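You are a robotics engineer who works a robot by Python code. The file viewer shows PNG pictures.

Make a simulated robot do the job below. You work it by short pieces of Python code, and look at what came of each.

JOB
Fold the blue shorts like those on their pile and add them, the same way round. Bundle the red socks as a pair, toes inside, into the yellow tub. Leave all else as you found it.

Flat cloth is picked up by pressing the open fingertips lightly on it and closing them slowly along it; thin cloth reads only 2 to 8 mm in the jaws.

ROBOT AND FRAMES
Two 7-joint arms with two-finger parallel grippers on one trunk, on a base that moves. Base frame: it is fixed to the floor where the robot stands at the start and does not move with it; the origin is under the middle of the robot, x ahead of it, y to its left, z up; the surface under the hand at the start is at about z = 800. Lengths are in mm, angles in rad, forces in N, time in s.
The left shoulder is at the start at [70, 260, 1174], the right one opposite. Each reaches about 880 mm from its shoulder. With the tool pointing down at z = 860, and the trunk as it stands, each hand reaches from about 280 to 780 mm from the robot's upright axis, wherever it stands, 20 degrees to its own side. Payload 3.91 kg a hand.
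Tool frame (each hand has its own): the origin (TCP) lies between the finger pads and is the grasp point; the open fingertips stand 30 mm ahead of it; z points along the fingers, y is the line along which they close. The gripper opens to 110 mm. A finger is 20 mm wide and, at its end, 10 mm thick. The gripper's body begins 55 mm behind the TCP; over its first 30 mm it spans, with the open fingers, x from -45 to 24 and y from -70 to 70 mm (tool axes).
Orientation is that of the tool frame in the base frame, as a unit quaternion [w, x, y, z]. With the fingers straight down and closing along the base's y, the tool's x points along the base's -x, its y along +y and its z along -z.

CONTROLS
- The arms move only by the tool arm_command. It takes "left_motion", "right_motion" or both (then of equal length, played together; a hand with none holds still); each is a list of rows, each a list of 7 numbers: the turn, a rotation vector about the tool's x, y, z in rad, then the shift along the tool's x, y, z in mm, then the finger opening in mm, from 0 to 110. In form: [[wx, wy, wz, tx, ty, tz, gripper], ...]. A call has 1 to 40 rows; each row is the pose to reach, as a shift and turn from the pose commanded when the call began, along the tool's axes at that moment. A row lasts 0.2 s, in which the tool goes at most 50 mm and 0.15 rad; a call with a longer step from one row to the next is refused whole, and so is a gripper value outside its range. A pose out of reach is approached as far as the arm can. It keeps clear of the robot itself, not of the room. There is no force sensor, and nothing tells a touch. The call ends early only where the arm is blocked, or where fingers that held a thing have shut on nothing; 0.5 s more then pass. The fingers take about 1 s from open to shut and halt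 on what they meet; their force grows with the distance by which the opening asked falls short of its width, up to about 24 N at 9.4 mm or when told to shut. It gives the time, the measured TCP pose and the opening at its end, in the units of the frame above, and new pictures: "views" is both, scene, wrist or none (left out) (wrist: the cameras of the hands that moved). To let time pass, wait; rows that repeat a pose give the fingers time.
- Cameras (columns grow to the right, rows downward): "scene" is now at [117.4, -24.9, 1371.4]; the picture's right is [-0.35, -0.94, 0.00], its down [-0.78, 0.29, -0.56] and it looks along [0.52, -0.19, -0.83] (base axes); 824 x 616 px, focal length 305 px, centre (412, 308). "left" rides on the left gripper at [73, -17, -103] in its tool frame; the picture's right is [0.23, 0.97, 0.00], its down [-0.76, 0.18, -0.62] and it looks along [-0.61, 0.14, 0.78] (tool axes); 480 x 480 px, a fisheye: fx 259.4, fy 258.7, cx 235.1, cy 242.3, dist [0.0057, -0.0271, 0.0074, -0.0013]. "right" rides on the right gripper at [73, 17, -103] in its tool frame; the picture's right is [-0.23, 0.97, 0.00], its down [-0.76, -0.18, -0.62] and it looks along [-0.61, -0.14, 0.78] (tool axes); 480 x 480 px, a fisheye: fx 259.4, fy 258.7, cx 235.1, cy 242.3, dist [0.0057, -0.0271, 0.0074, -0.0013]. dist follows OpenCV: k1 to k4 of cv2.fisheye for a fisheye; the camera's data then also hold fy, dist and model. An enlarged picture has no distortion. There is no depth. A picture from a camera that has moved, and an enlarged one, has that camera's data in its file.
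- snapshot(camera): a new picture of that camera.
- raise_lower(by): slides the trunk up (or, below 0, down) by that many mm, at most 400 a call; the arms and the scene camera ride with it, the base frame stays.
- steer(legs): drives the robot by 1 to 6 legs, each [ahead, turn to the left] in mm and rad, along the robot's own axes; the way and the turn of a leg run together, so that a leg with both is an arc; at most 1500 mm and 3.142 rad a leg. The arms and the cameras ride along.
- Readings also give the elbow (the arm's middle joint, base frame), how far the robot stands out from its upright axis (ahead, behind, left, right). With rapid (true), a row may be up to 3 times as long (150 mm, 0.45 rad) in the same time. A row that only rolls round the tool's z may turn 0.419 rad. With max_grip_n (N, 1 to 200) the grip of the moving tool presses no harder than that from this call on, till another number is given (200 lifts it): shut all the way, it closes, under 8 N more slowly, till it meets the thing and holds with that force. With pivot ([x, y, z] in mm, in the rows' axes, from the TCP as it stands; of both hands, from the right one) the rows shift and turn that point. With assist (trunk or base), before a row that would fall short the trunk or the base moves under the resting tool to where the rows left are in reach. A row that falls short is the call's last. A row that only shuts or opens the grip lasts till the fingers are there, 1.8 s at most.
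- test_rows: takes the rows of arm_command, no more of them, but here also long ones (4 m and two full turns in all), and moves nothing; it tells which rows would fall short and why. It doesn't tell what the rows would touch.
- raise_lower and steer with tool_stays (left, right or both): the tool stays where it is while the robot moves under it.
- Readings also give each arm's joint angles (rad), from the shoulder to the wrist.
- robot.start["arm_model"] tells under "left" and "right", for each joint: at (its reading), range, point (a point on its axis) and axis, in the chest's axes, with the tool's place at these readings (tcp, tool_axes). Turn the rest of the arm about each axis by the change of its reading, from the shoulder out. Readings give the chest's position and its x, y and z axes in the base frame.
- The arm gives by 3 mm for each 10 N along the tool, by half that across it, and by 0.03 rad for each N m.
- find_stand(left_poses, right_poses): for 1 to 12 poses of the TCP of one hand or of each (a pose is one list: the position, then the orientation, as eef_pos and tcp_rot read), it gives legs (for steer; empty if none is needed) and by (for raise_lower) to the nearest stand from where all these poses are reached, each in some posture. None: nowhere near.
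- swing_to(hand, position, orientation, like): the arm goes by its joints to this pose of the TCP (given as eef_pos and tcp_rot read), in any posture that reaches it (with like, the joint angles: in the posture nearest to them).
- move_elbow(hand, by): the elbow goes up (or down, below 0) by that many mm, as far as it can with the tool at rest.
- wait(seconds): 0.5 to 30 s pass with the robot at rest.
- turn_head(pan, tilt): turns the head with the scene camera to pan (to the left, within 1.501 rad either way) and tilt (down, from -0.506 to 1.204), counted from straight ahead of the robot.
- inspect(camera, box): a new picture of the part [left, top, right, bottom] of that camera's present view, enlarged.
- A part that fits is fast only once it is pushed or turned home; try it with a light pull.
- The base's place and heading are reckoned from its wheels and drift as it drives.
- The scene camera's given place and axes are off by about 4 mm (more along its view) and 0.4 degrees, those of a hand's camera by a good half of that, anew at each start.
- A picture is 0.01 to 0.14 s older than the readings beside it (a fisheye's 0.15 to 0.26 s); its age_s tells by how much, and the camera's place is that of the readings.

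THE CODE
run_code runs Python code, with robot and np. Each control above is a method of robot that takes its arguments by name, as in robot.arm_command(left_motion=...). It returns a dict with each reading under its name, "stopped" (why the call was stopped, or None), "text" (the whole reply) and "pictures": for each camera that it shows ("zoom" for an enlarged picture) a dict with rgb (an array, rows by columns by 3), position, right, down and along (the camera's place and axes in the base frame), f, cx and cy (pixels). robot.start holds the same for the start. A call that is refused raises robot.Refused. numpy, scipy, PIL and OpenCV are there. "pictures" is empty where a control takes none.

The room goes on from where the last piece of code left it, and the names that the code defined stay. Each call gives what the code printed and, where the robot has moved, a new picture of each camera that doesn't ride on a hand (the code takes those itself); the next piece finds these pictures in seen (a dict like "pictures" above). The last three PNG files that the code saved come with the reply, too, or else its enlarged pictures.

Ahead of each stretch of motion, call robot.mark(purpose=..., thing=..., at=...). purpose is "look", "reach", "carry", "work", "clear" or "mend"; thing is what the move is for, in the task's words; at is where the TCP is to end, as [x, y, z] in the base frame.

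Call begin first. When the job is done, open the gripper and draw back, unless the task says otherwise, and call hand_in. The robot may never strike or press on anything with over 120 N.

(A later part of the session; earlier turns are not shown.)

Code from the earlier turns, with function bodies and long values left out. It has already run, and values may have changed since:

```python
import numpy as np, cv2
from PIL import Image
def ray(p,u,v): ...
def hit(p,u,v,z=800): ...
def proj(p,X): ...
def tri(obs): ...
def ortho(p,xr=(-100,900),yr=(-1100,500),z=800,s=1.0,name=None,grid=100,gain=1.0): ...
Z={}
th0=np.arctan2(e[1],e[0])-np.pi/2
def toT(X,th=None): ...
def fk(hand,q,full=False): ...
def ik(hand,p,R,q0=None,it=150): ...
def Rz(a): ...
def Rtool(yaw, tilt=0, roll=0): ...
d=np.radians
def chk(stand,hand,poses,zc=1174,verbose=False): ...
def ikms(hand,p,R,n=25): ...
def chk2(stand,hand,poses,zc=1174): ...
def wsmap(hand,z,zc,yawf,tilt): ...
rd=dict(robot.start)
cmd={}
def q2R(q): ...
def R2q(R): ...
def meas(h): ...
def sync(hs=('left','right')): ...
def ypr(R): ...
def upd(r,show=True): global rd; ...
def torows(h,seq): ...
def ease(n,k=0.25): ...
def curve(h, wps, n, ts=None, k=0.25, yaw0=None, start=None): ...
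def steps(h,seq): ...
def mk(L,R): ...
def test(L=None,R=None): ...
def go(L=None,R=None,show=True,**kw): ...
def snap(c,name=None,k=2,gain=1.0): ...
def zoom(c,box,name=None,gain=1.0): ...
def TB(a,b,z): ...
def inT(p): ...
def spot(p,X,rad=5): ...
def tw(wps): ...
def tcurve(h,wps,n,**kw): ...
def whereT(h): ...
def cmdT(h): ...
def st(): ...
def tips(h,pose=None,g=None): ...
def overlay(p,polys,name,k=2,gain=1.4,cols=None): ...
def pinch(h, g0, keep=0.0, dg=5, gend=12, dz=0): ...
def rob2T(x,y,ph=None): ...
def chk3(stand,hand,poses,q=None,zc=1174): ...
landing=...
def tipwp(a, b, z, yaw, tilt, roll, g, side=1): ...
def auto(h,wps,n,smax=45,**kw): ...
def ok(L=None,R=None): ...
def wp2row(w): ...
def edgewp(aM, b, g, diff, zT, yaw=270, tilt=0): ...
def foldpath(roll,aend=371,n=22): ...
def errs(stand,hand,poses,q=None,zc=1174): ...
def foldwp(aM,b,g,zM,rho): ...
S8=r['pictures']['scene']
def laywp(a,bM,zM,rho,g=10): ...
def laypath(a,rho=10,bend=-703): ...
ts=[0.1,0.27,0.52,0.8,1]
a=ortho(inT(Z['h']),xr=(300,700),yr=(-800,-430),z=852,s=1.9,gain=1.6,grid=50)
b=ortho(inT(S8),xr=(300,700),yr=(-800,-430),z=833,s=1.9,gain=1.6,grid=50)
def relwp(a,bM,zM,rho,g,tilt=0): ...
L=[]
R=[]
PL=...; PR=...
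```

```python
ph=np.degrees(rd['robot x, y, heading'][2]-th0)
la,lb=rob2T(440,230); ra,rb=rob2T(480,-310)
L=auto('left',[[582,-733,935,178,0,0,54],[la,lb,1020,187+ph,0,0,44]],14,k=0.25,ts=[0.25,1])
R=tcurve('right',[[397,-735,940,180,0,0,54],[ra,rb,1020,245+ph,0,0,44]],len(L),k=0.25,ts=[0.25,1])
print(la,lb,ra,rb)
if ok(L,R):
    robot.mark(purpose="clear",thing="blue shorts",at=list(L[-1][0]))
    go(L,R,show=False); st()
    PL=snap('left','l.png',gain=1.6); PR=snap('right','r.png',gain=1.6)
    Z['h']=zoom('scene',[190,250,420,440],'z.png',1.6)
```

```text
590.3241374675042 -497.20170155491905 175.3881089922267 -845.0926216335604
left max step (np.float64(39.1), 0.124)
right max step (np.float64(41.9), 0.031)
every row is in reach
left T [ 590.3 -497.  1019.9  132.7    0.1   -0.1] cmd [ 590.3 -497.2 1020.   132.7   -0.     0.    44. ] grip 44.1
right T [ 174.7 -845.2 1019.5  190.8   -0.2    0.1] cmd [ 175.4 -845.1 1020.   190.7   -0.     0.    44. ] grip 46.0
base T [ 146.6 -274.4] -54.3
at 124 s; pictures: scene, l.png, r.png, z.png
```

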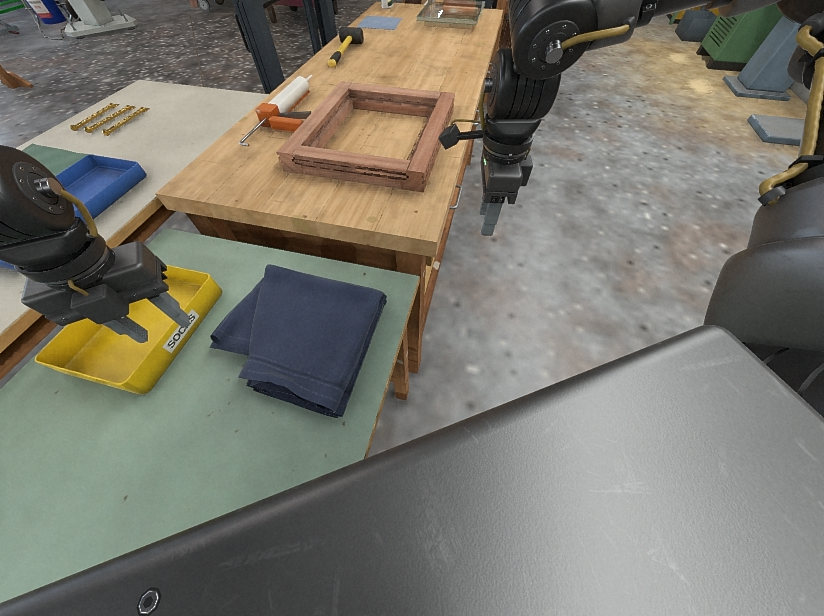

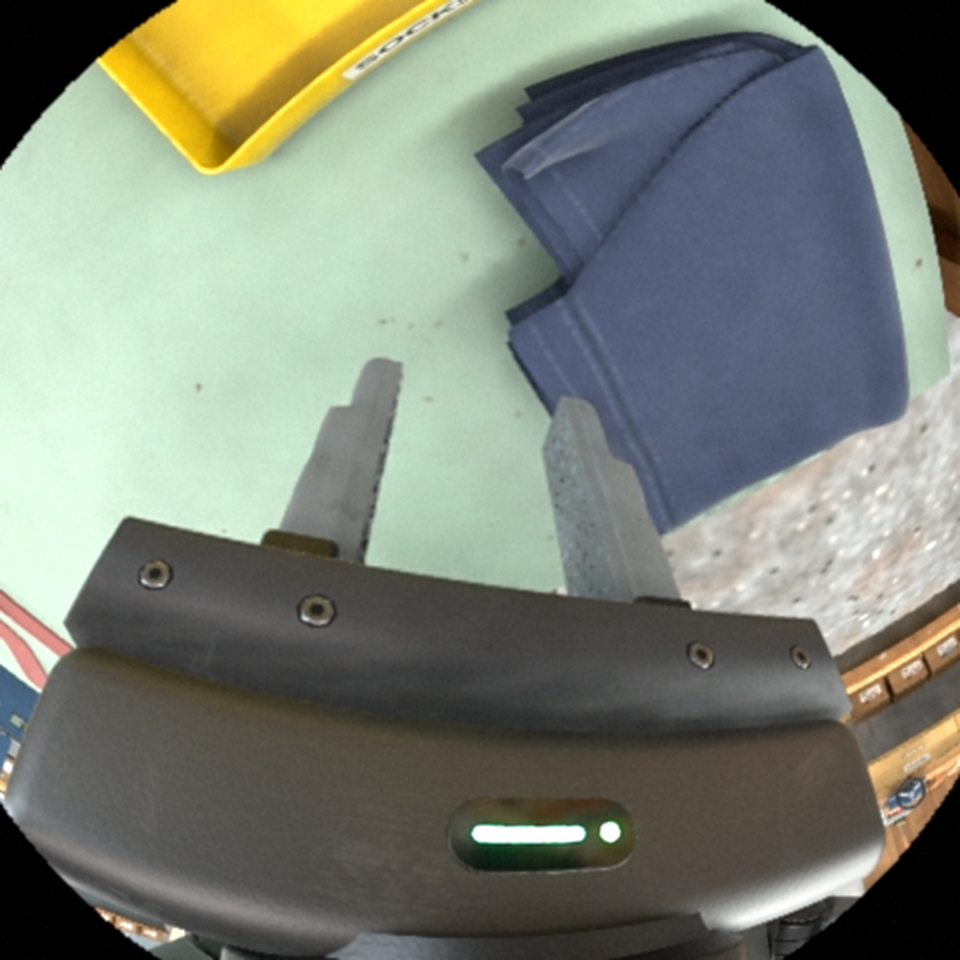

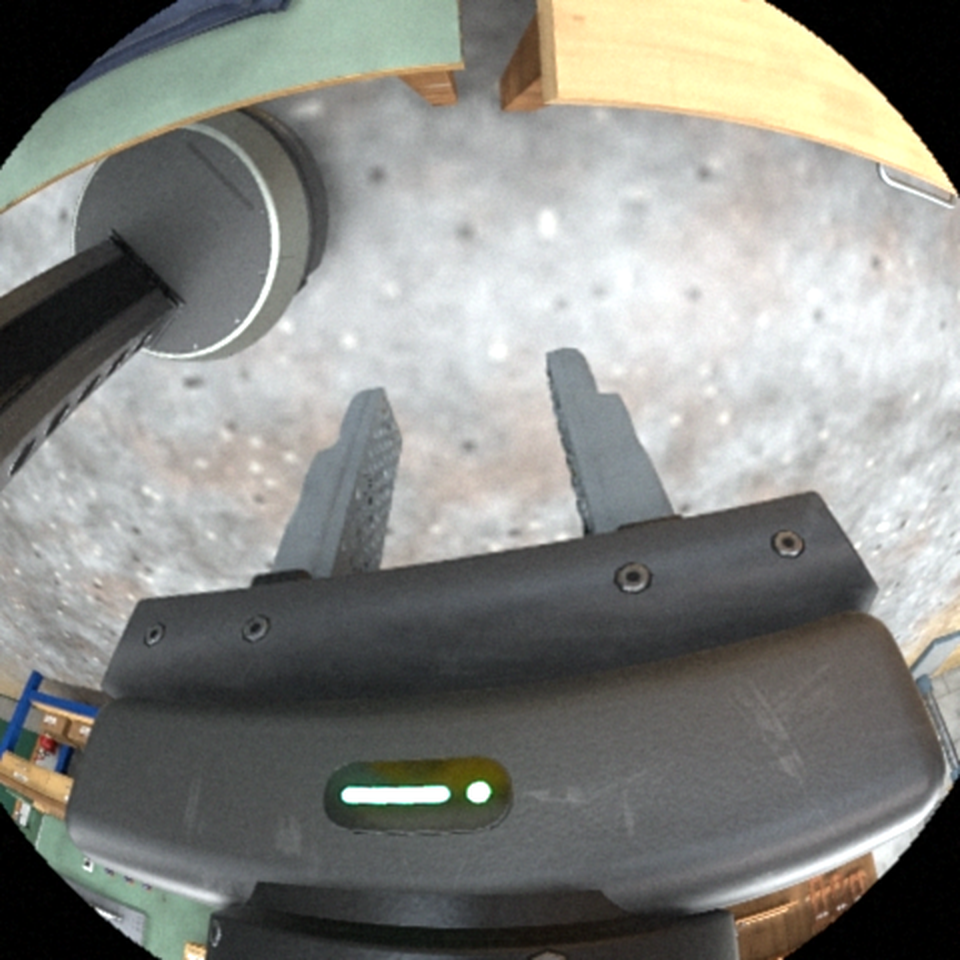

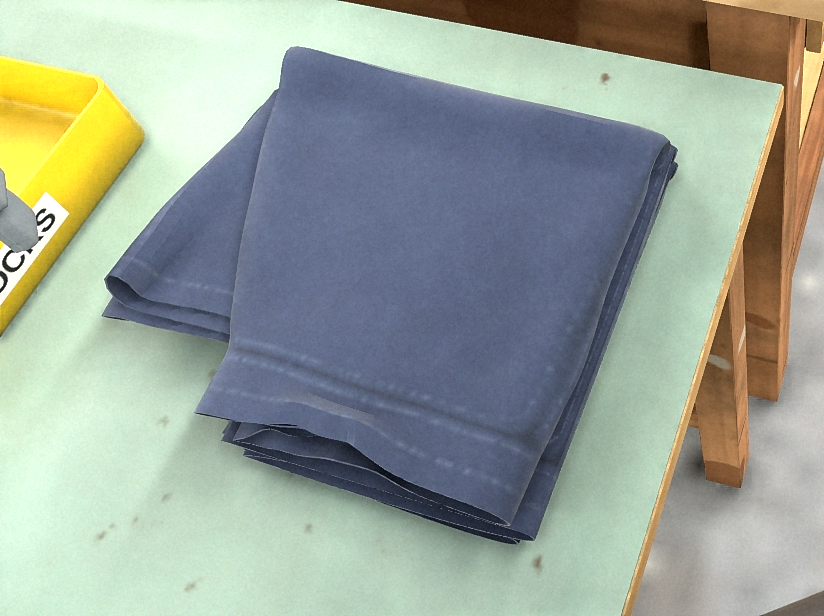

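```python
robot.mark(purpose="reach",thing="red socks",at=list(TB(430,720,1020)))
r=robot.steer(legs=[[-130,float(d(-35.7))],[-485,0]]); upd(r,False); sync(); st(); print(r['stopped'])
b=toT(rd['robot x, y, heading']); ph=np.degrees(rd['robot x, y, heading'][2]-th0)
if r['stopped'] is None:
    r=robot.steer(legs=[[28,float(d(25-ph))]]); upd(r,False); sync(); st(); print(r['stopped'])
S9=r['pictures']['scene']
ortho(inT(S9),xr=(250,950),yr=(150,800),z=805,s=1.5,name='o.png',gain=1.2,grid=50);
PL=snap('left','l.png',gain=1.3)
```

```text
left T [ 342.3 -107.6 1020.6   97.1   -0.1   -0.1] cmd [ 342.3 -107.6 1020.6   97.1   -0.1   -0.1   44. ] grip 44.1
right T [-197.4 -149.5 1020.3  155.2   -0.2    0.2] cmd [-197.4 -149.5 1020.3  155.2   -0.2    0.2   44. ] grip 46.0
base T [108.1 336.2] -90.2
None
left T [ 431.   717.3 1020.1  212.     0.1   -0.1] cmd [ 431.   717.3 1020.1  212.     0.1   -0.1   44. ] grip 44.1
right T [ 695.4  244.1 1019.8  270.    -0.2    0.1] cmd [ 695.4  244.1 1019.8  270.    -0.2    0.1   44. ] grip 46.0
base T [123.7 319.3] 24.8
None
at 134 s; pictures: scene, o.png, l.png
```

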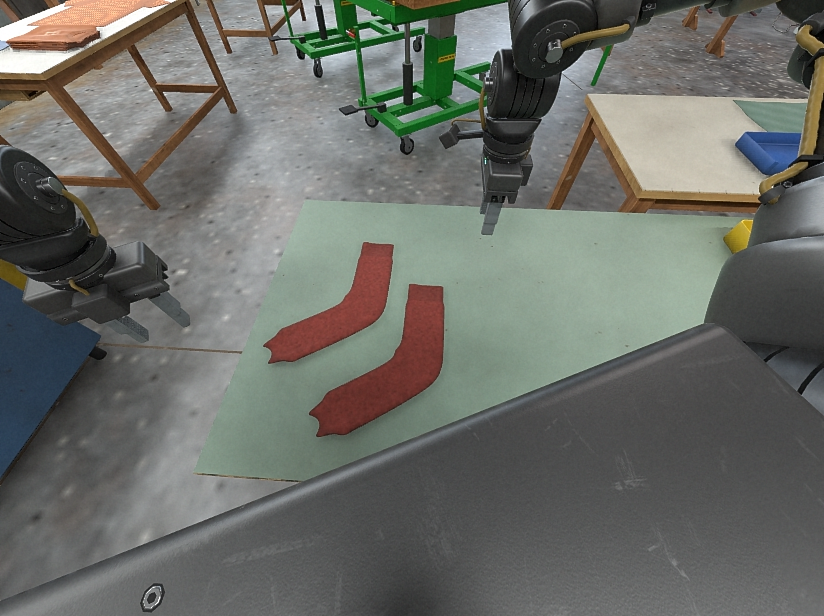

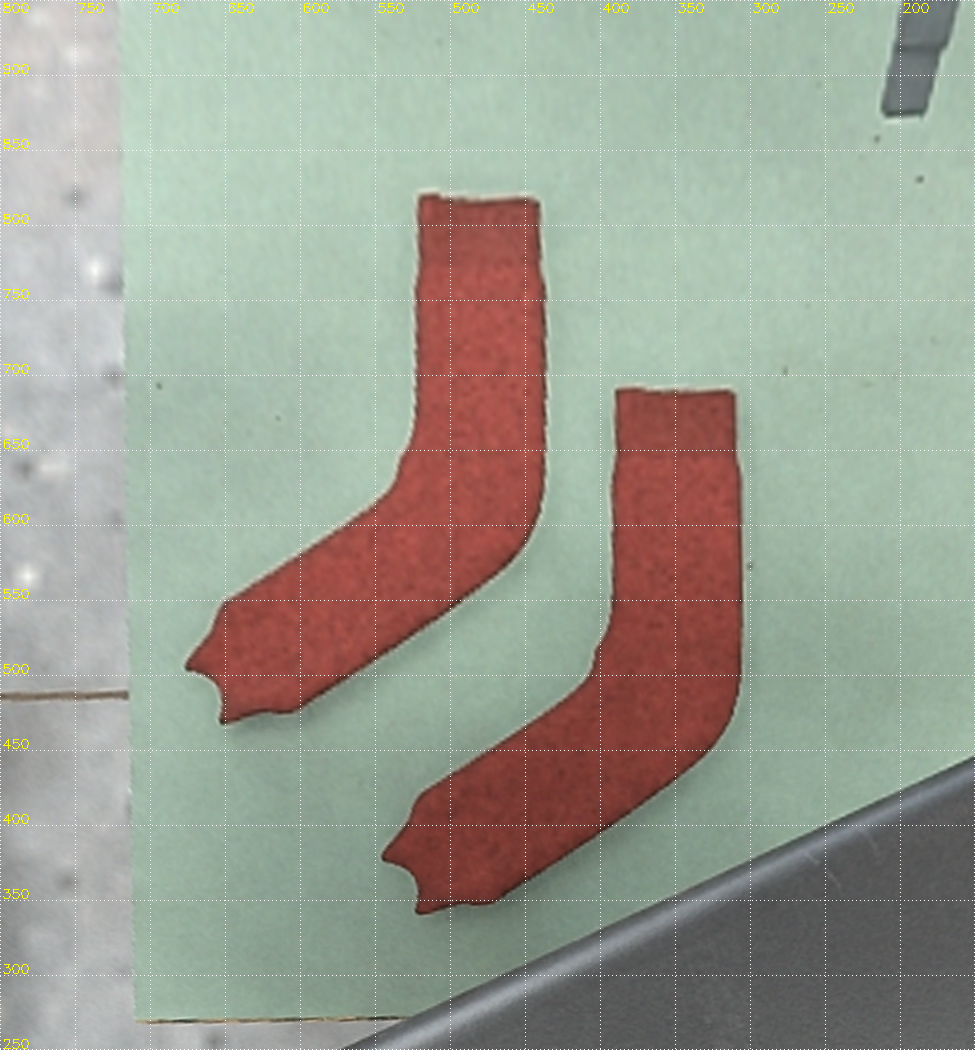

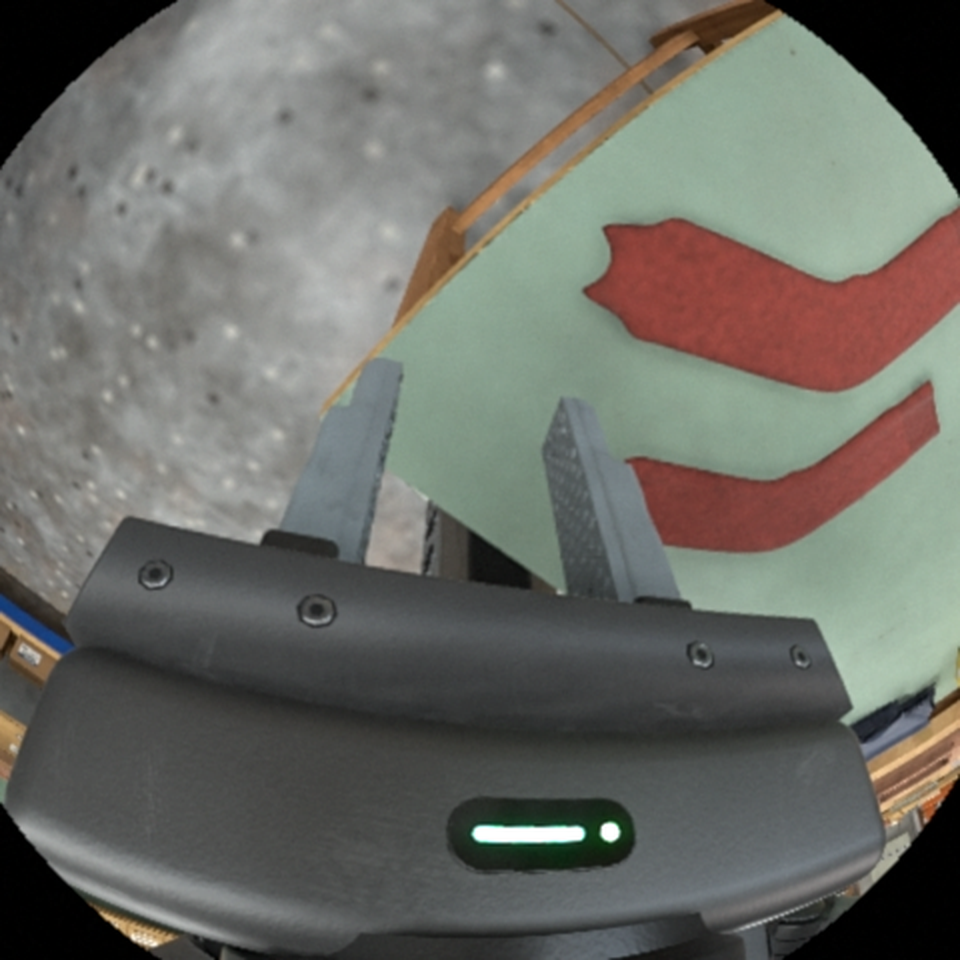

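```python
Z['s']=zoom('scene',[250,230,460,445],'z.png',1.2)
L=auto('left',[[400,560,930,213,0,0,44],[384.5,496,866,213,0,0,44]],12,k=0.3)
R=tcurve('right',[[672,320,930,270,0,0,44],[659,349.5,866,270,0,0,44]],len(L),k=0.3)
if ok(L,R):
    robot.mark(purpose="reach",thing="red socks",at=list(L[-1][0]))
    go(L,R,show=False); st()
    PR=snap('right'); overlay(PR,landing('right',805),'r.png',gain=1.1)
    PL=snap('left'); overlay(PL,landing('left',805),'l.png',gain=1.1)
```

```text
left max step (np.float64(29.6), 0.004)
right max step (np.float64(20.5), 0.001)
every row is in reach
left T [384.6 495.8 865.9 213.    0.1  -0. ] cmd [384.5 496.  866.  213.   -0.    0.   44. ] grip 44.1
right T [658.8 349.3 866.1 269.9   0.1  -0.1] cmd [659.  349.5 866.  270.   -0.    0.   44. ] grip 46.0
base T [123.7 319.3] 24.7
at 137 s; pictures: scene, z.png, r.png, l.png
```

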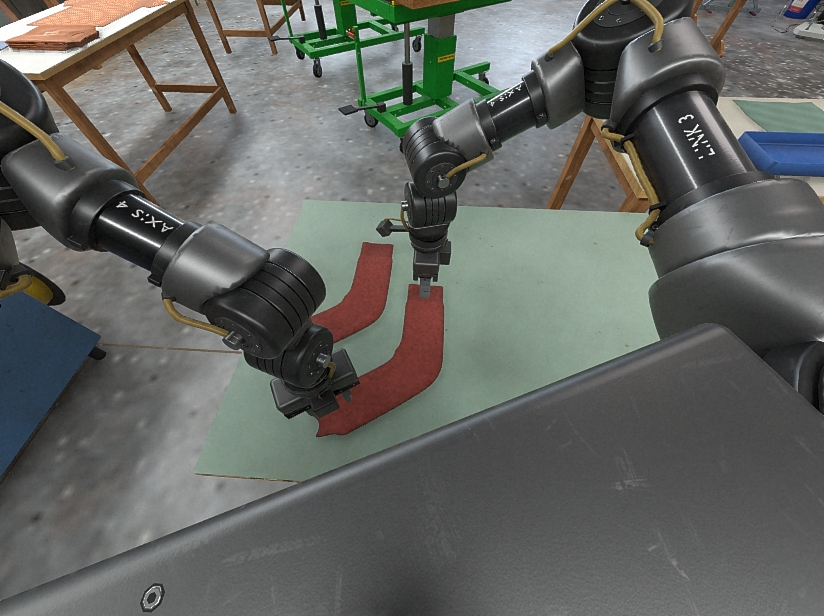

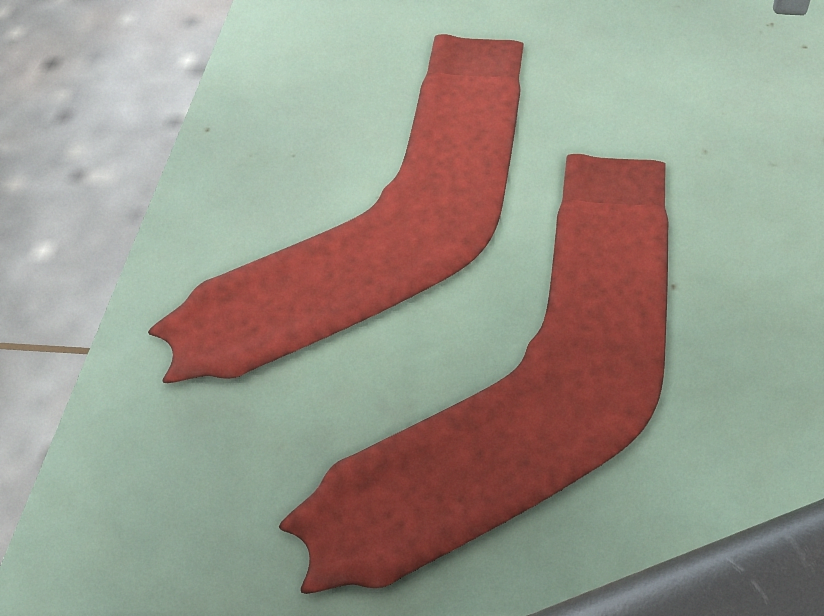

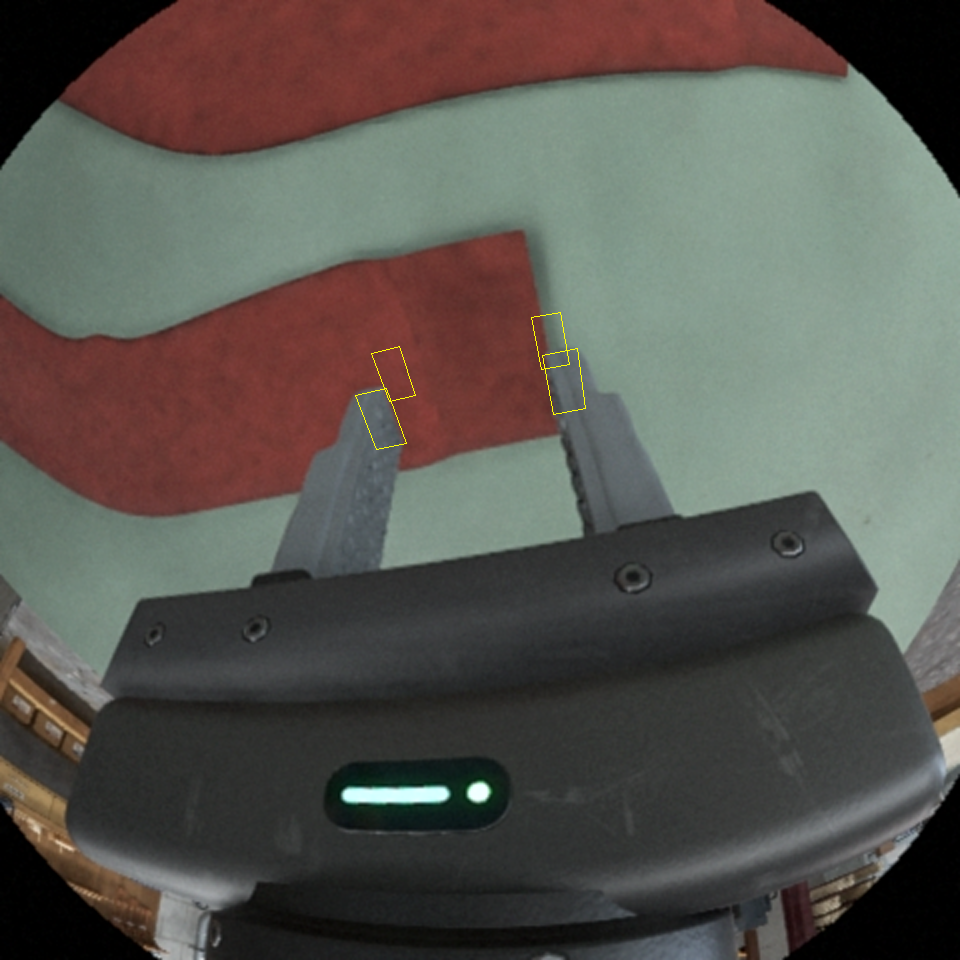

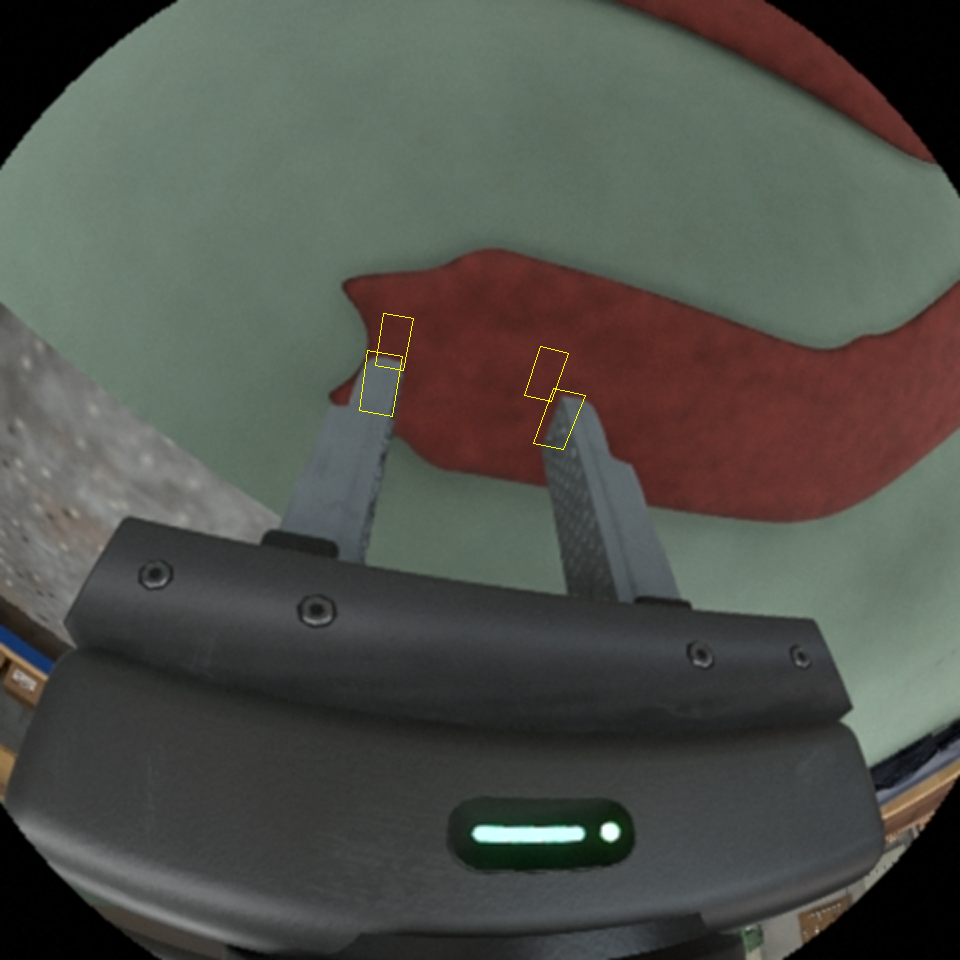

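```python
L=auto('left',[[383.5,498,830.5,213,0,0,44]],6,k=0.5); R=tcurve('right',[[653,352,830.5,270,0,0,44]],len(L),k=0.5)
if ok(L,R):
    robot.mark(purpose="reach",thing="red socks",at=list(L[-1][0]))
    go(L,R,show=False); st()
    if min(whereT('left')[2],whereT('right')[2])>831.7:
        L=pinch('left',44,keep=1,dz=0.4); R=pinch('right',44,keep=-1,dz=0.4)
        go(L,R,show=False); st()
    PR=snap('right','r.png',gain=1.2,k=1.5); PL=snap('left','l.png',gain=1.2,k=1.5)
```

```text
left max step (np.float64(8.9), 0.0)
right max step (np.float64(9.0), 0.0)
every row is in reach
left T [383.7 498.  832.3 213.    0.    0.1] cmd [383.5 498.  830.5 213.   -0.    0.   44. ] grip 44.1
right T [652.9 351.6 832.3 269.9   0.    0.3] cmd [653.  352.  830.5 270.   -0.    0.   44. ] grip 43.7
base T [123.7 319.3] 24.7
left T [393.5 482.5 832.6 212.9  -0.2   0. ] cmd [393.8 482.1 830.9 213.   -0.    0.    0. ] grip 3.4
right T [634.2 351.9 832.4 269.7  -0.2   0.1] cmd [634.  352.  830.9 270.   -0.    0.    0. ] grip 4.9
base T [123.7 319.3] 24.7
at 141 s; pictures: scene, r.png, l.png
```

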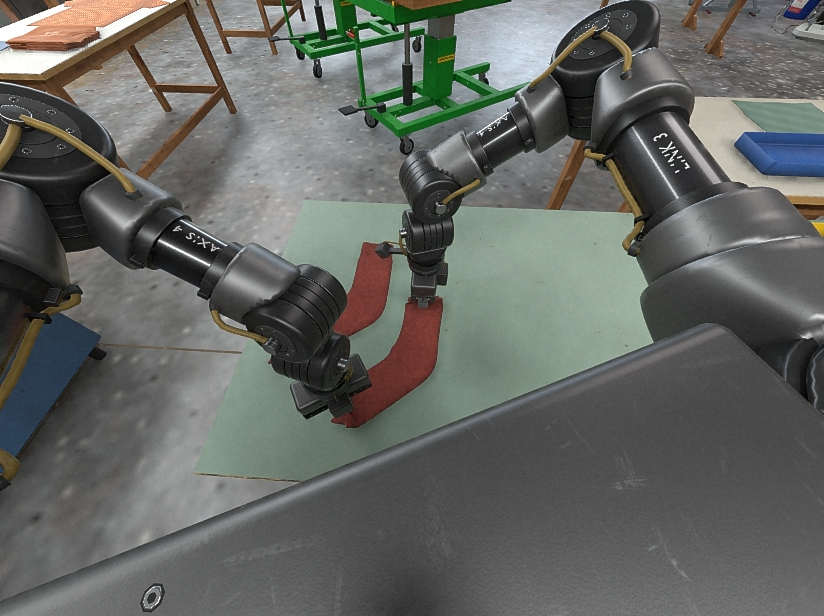

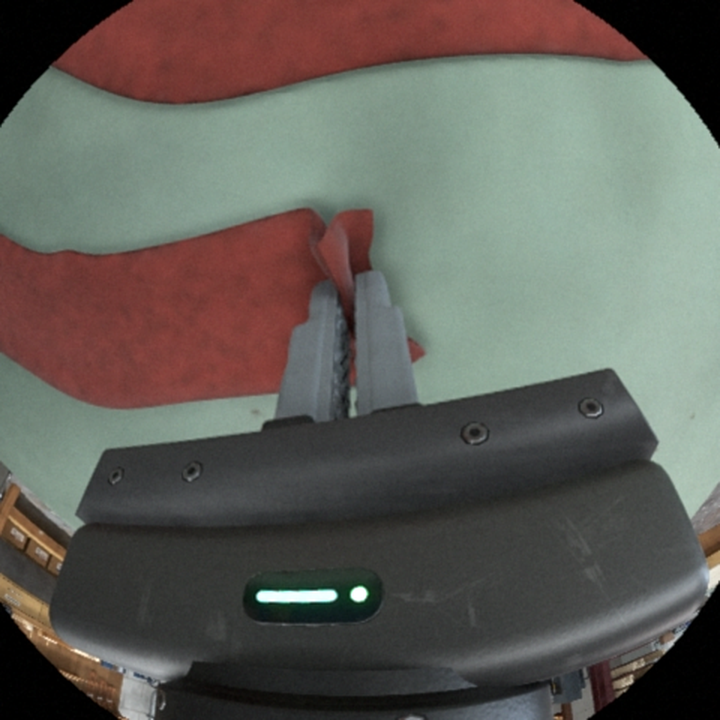

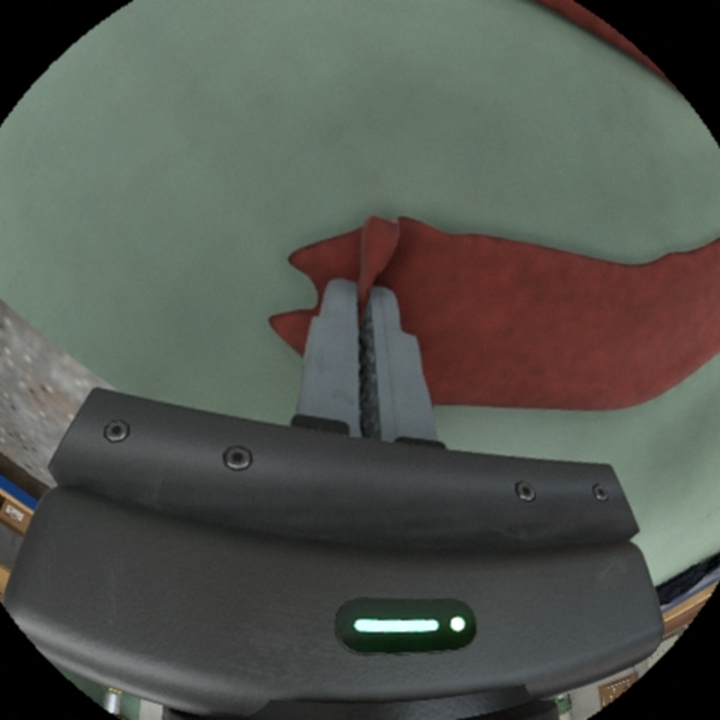

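```python
l0=cmdT('left'); r0=cmdT('right')
offs=[(8,-2,50),(35,10,108),(72,38,122),(100,85,72),(127,131,8)]
L=auto('left',[[l0[0]+x,l0[1]+y,832+z,213,0,0,0] for x,y,z in offs],20,k=0.2)
R=tcurve('right',[[r0[0]+x,r0[1]+y,832+z,270,0,0,0] for x,y,z in offs],len(L),k=0.2)
if ok(L,R):
    robot.mark(purpose="carry",thing="red socks",at=list(L[-1][0]))
    go(L,R,show=False); st()
    PR=snap('right','r.png',gain=1.3); PL=snap('left','l.png',gain=1.3)
    Z['s2']=zoom('scene',[250,230,420,380],'z.png',1.2)
```

```text
left max step (np.float64(21.5), 0.0)
right max step (np.float64(21.5), 0.0)
every row is in reach
left T [521.  613.3 840.  213.   -0.1   0.1] cmd [520.8 613.1 840.  213.   -0.    0.    0. ] grip 3.4
right T [761.9 483.  839.9 269.8   0.1  -0.2] cmd [761. 483. 840. 270.  -0.   0.   0.] grip 4.9
base T [123.7 319.3] 24.7
at 145 s; pictures: scene, r.png, l.png, z.png
```

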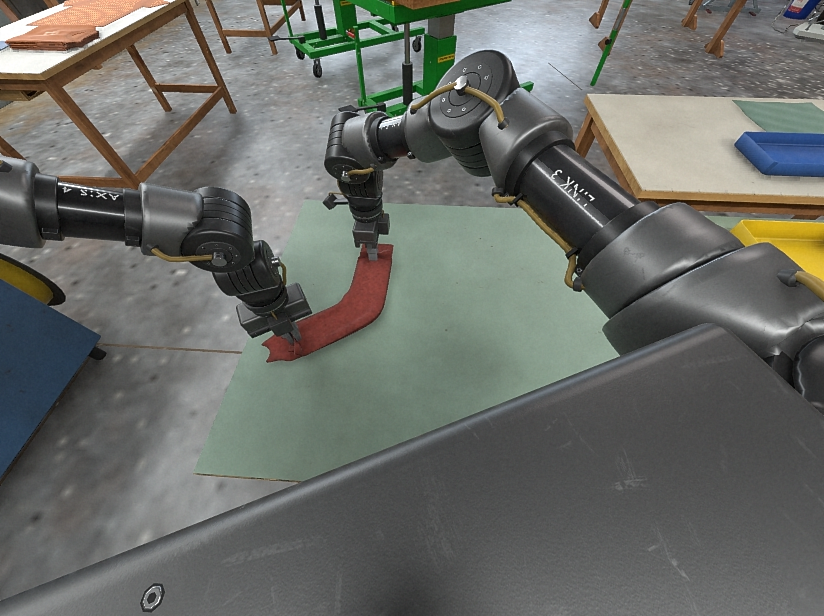

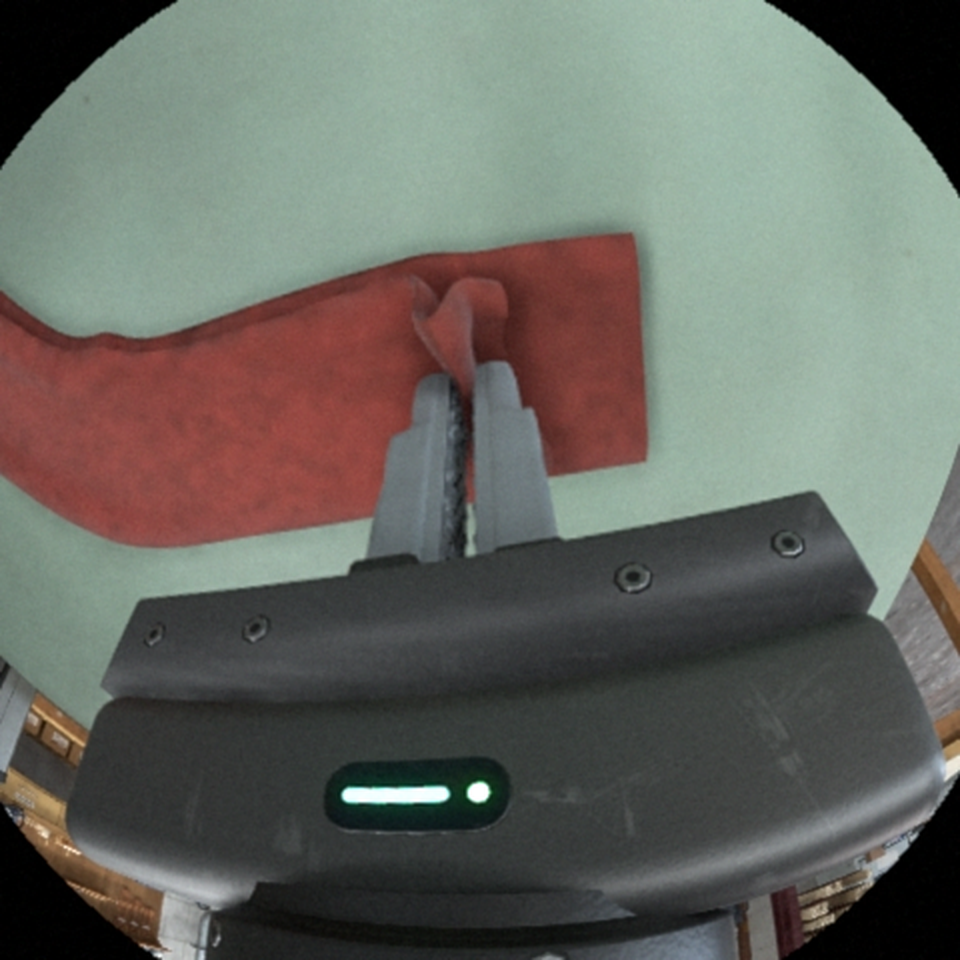

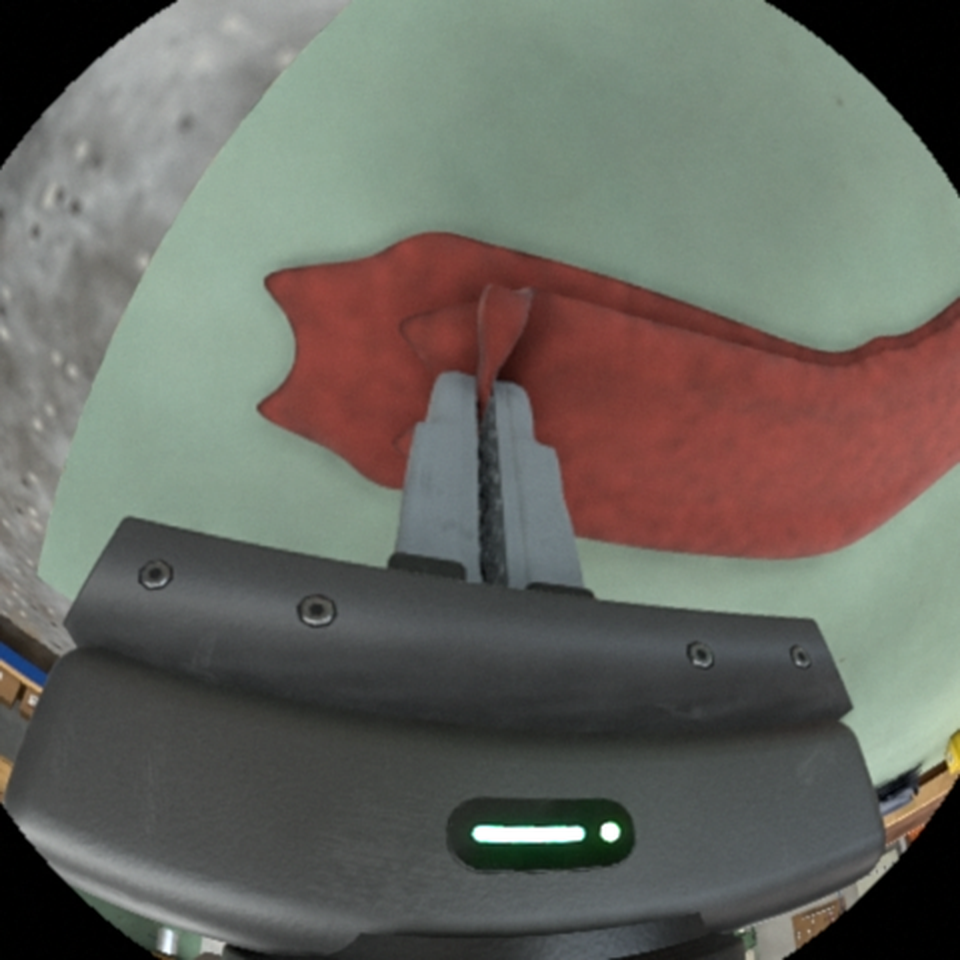

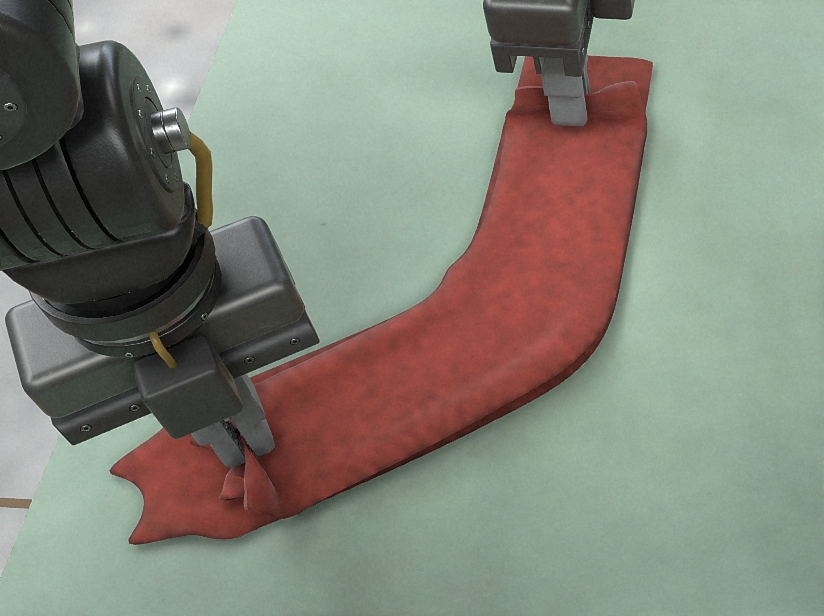

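```python
def spread(h,z,g1,keep,g0=5,n=7):
    p,R,_=cmd[h]; p=p.copy(); p[2]=z
    return [(p-R[:,1]*keep*(g-g0)/2,R,g) for g in np.linspace(14,g1,n)]
L=spread('left',835,70,1); R=spread('right',835,62,-1)
for S,up in ((L,22),(R,45)):
    p,M,g=S[-1]; S+=[(p+[0,0,up*f],M,g) for f in (0.05,0.35,0.75,1)]
if ok(L,R):
    robot.mark(purpose="clear",thing="red socks",at=list(L[-1][0]))
    go(L,R,show=False); st()
    PR=snap('right','r.png',gain=1.3); PL=snap('left','l.png',gain=1.3)
    Z['s2']=zoom('scene',[250,230,420,380],'z.png',1.2)
```

```text
left max step (np.float64(8.8), 0.0)
right max step (np.float64(18.0), 0.0)
every row is in reach
left T [503.4 640.8 857.1 212.9  -0.1   0.2] cmd [503.1 640.4 857.  213.   -0.    0.   70. ] grip 69.9
right T [790.1 482.  880.2 269.7   0.1  -0.1] cmd [789.5 483.  880.  270.   -0.    0.   62. ] grip 62.3
base T [123.7 319.3] 24.7
at 148 s; pictures: scene, r.png, l.png, z.png
```

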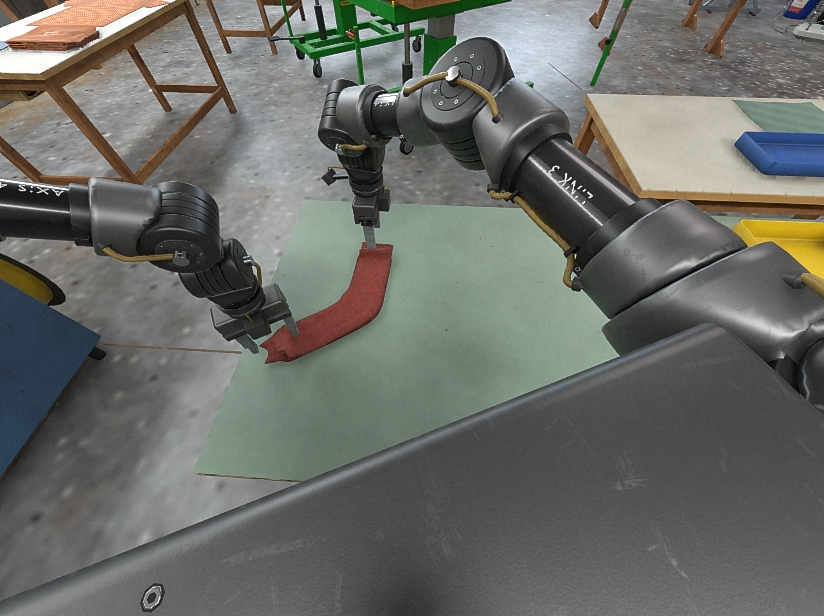

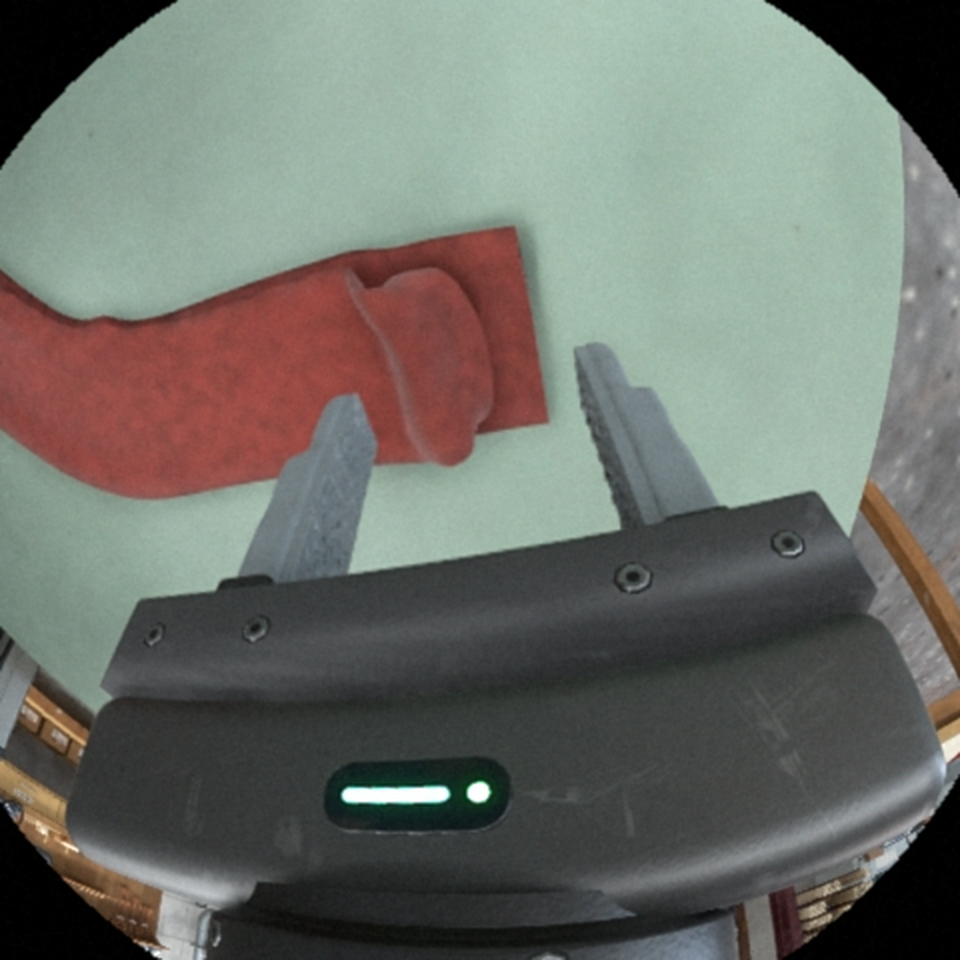

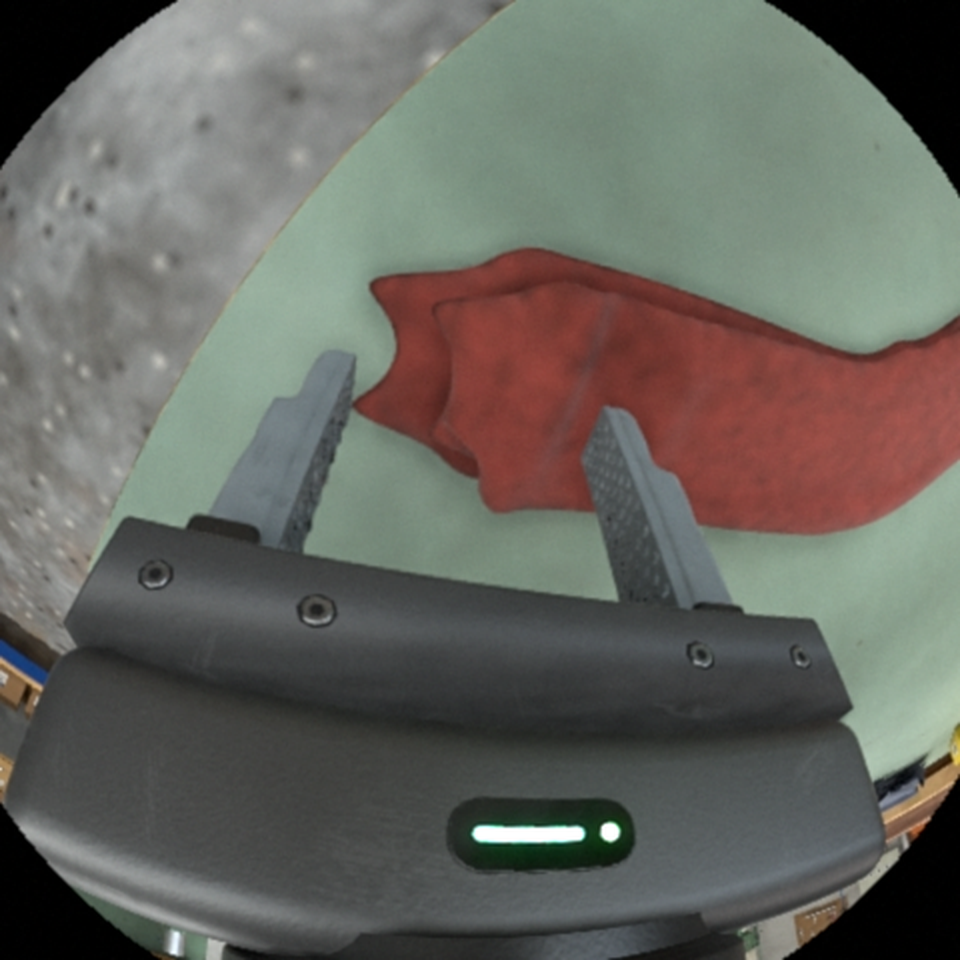

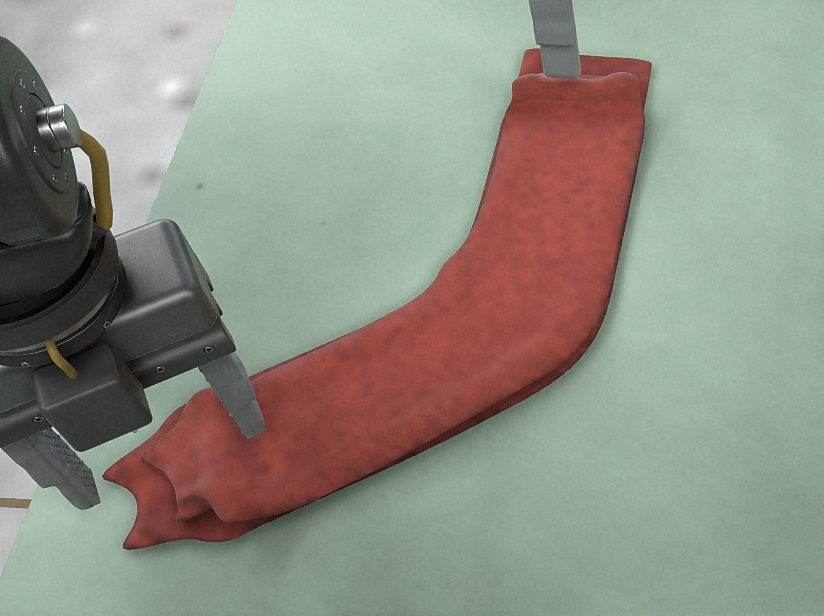

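```python
print('lower concave',toT(hit(PL,396/2,345/2,803)),'spikes',toT(hit(PL,371/2,286/2,803)),toT(hit(PL,354/2,405/2,803)))
print('upper concave',toT(hit(PL,450/2,370/2,810)),'hump',toT(hit(PL,575/2,390/2,818)))
print('cuff lower',toT(hit(PR,515/2,227/2,803)),toT(hit(PR,547/2,421/2,803)),'upper',toT(hit(PR,490/2,370/2,812)))
ortho(inT(Z['s2']),xr=(430,860),yr=(400,720),z=806,s=2.2,name='o.png',gain=1.2,grid=50);
```

```text
lower concave [491.67 663.05] spikes [501.27 682.53] [464.11 658.43]
upper concave [500.22 646.33] hump [526.53 617.24]
cuff lower [814.68 520.03] [812.3  439.38] upper [794.98 471.69]
at 148 s; pictures: o.png
```

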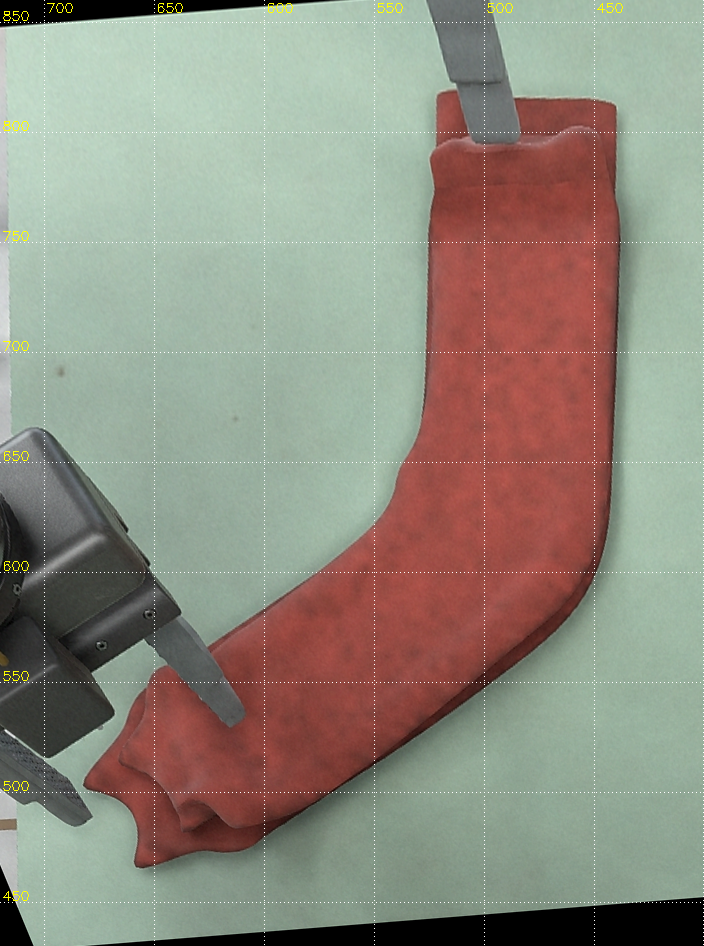

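```python
def fwp(M,dirT,g,zM,rho,Ts,tilt=0,grip=None):
    # inner tip of the pinning finger at M; the sweeping finger lies toward dirT and is lower by the lean rho
    yaw=dirT-90 if Ts>0 else dirT+90
    w=tipwp(M[0],M[1],zM,yaw,tilt,-rho*Ts,g,side=-Ts)
    if grip is not None: w[6]=grip
    return w
C0=np.array([491.,661.]); u=np.array([np.cos(d(123)),np.sin(d(123))])
FX=lambda x: C0-u*x
rho=lambda g,df: np.degrees(np.arcsin(df/(g+10)))
L=auto('left',[fwp(FX(46),123,55,826,rho(55,5),-1),fwp(FX(46),123,55,802.8,rho(55,5),-1)],10,k=0.3,ts=[0.5,1])
R=tcurve('right',[[780,450,925,270,0,0,60],[720,270,960,270,0,0,56]],len(L),k=0.3)
if ok(L,R):
    robot.mark(purpose="reach",thing="red socks",at=list(L[-1][0]))
    go(L,R,show=False); st(); print([t[:,2].round(1) for t in tips('left')])
    PL=snap('left','l.png',gain=1.3)
```

```text
left max step (np.float64(6.9), 0.024)
right max step (np.float64(34.7), 0.0)
every row is in reach
left T [500.6 646.3 832.8 213.    0.1   4.1] cmd [499.9 647.4 830.6 213.   -0.    4.4  55. ] grip 55.9
right T [720.1 270.4 960.6 269.8   0.1   0.1] cmd [720. 270. 960. 270.  -0.   0.  56.] grip 56.2
base T [123.7 319.3] 24.7
[array([804.9, 804.9, 805.6, 805.6]), array([800.9, 800.9, 800.1, 800.2])]
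at 151 s; pictures: scene, l.png
```

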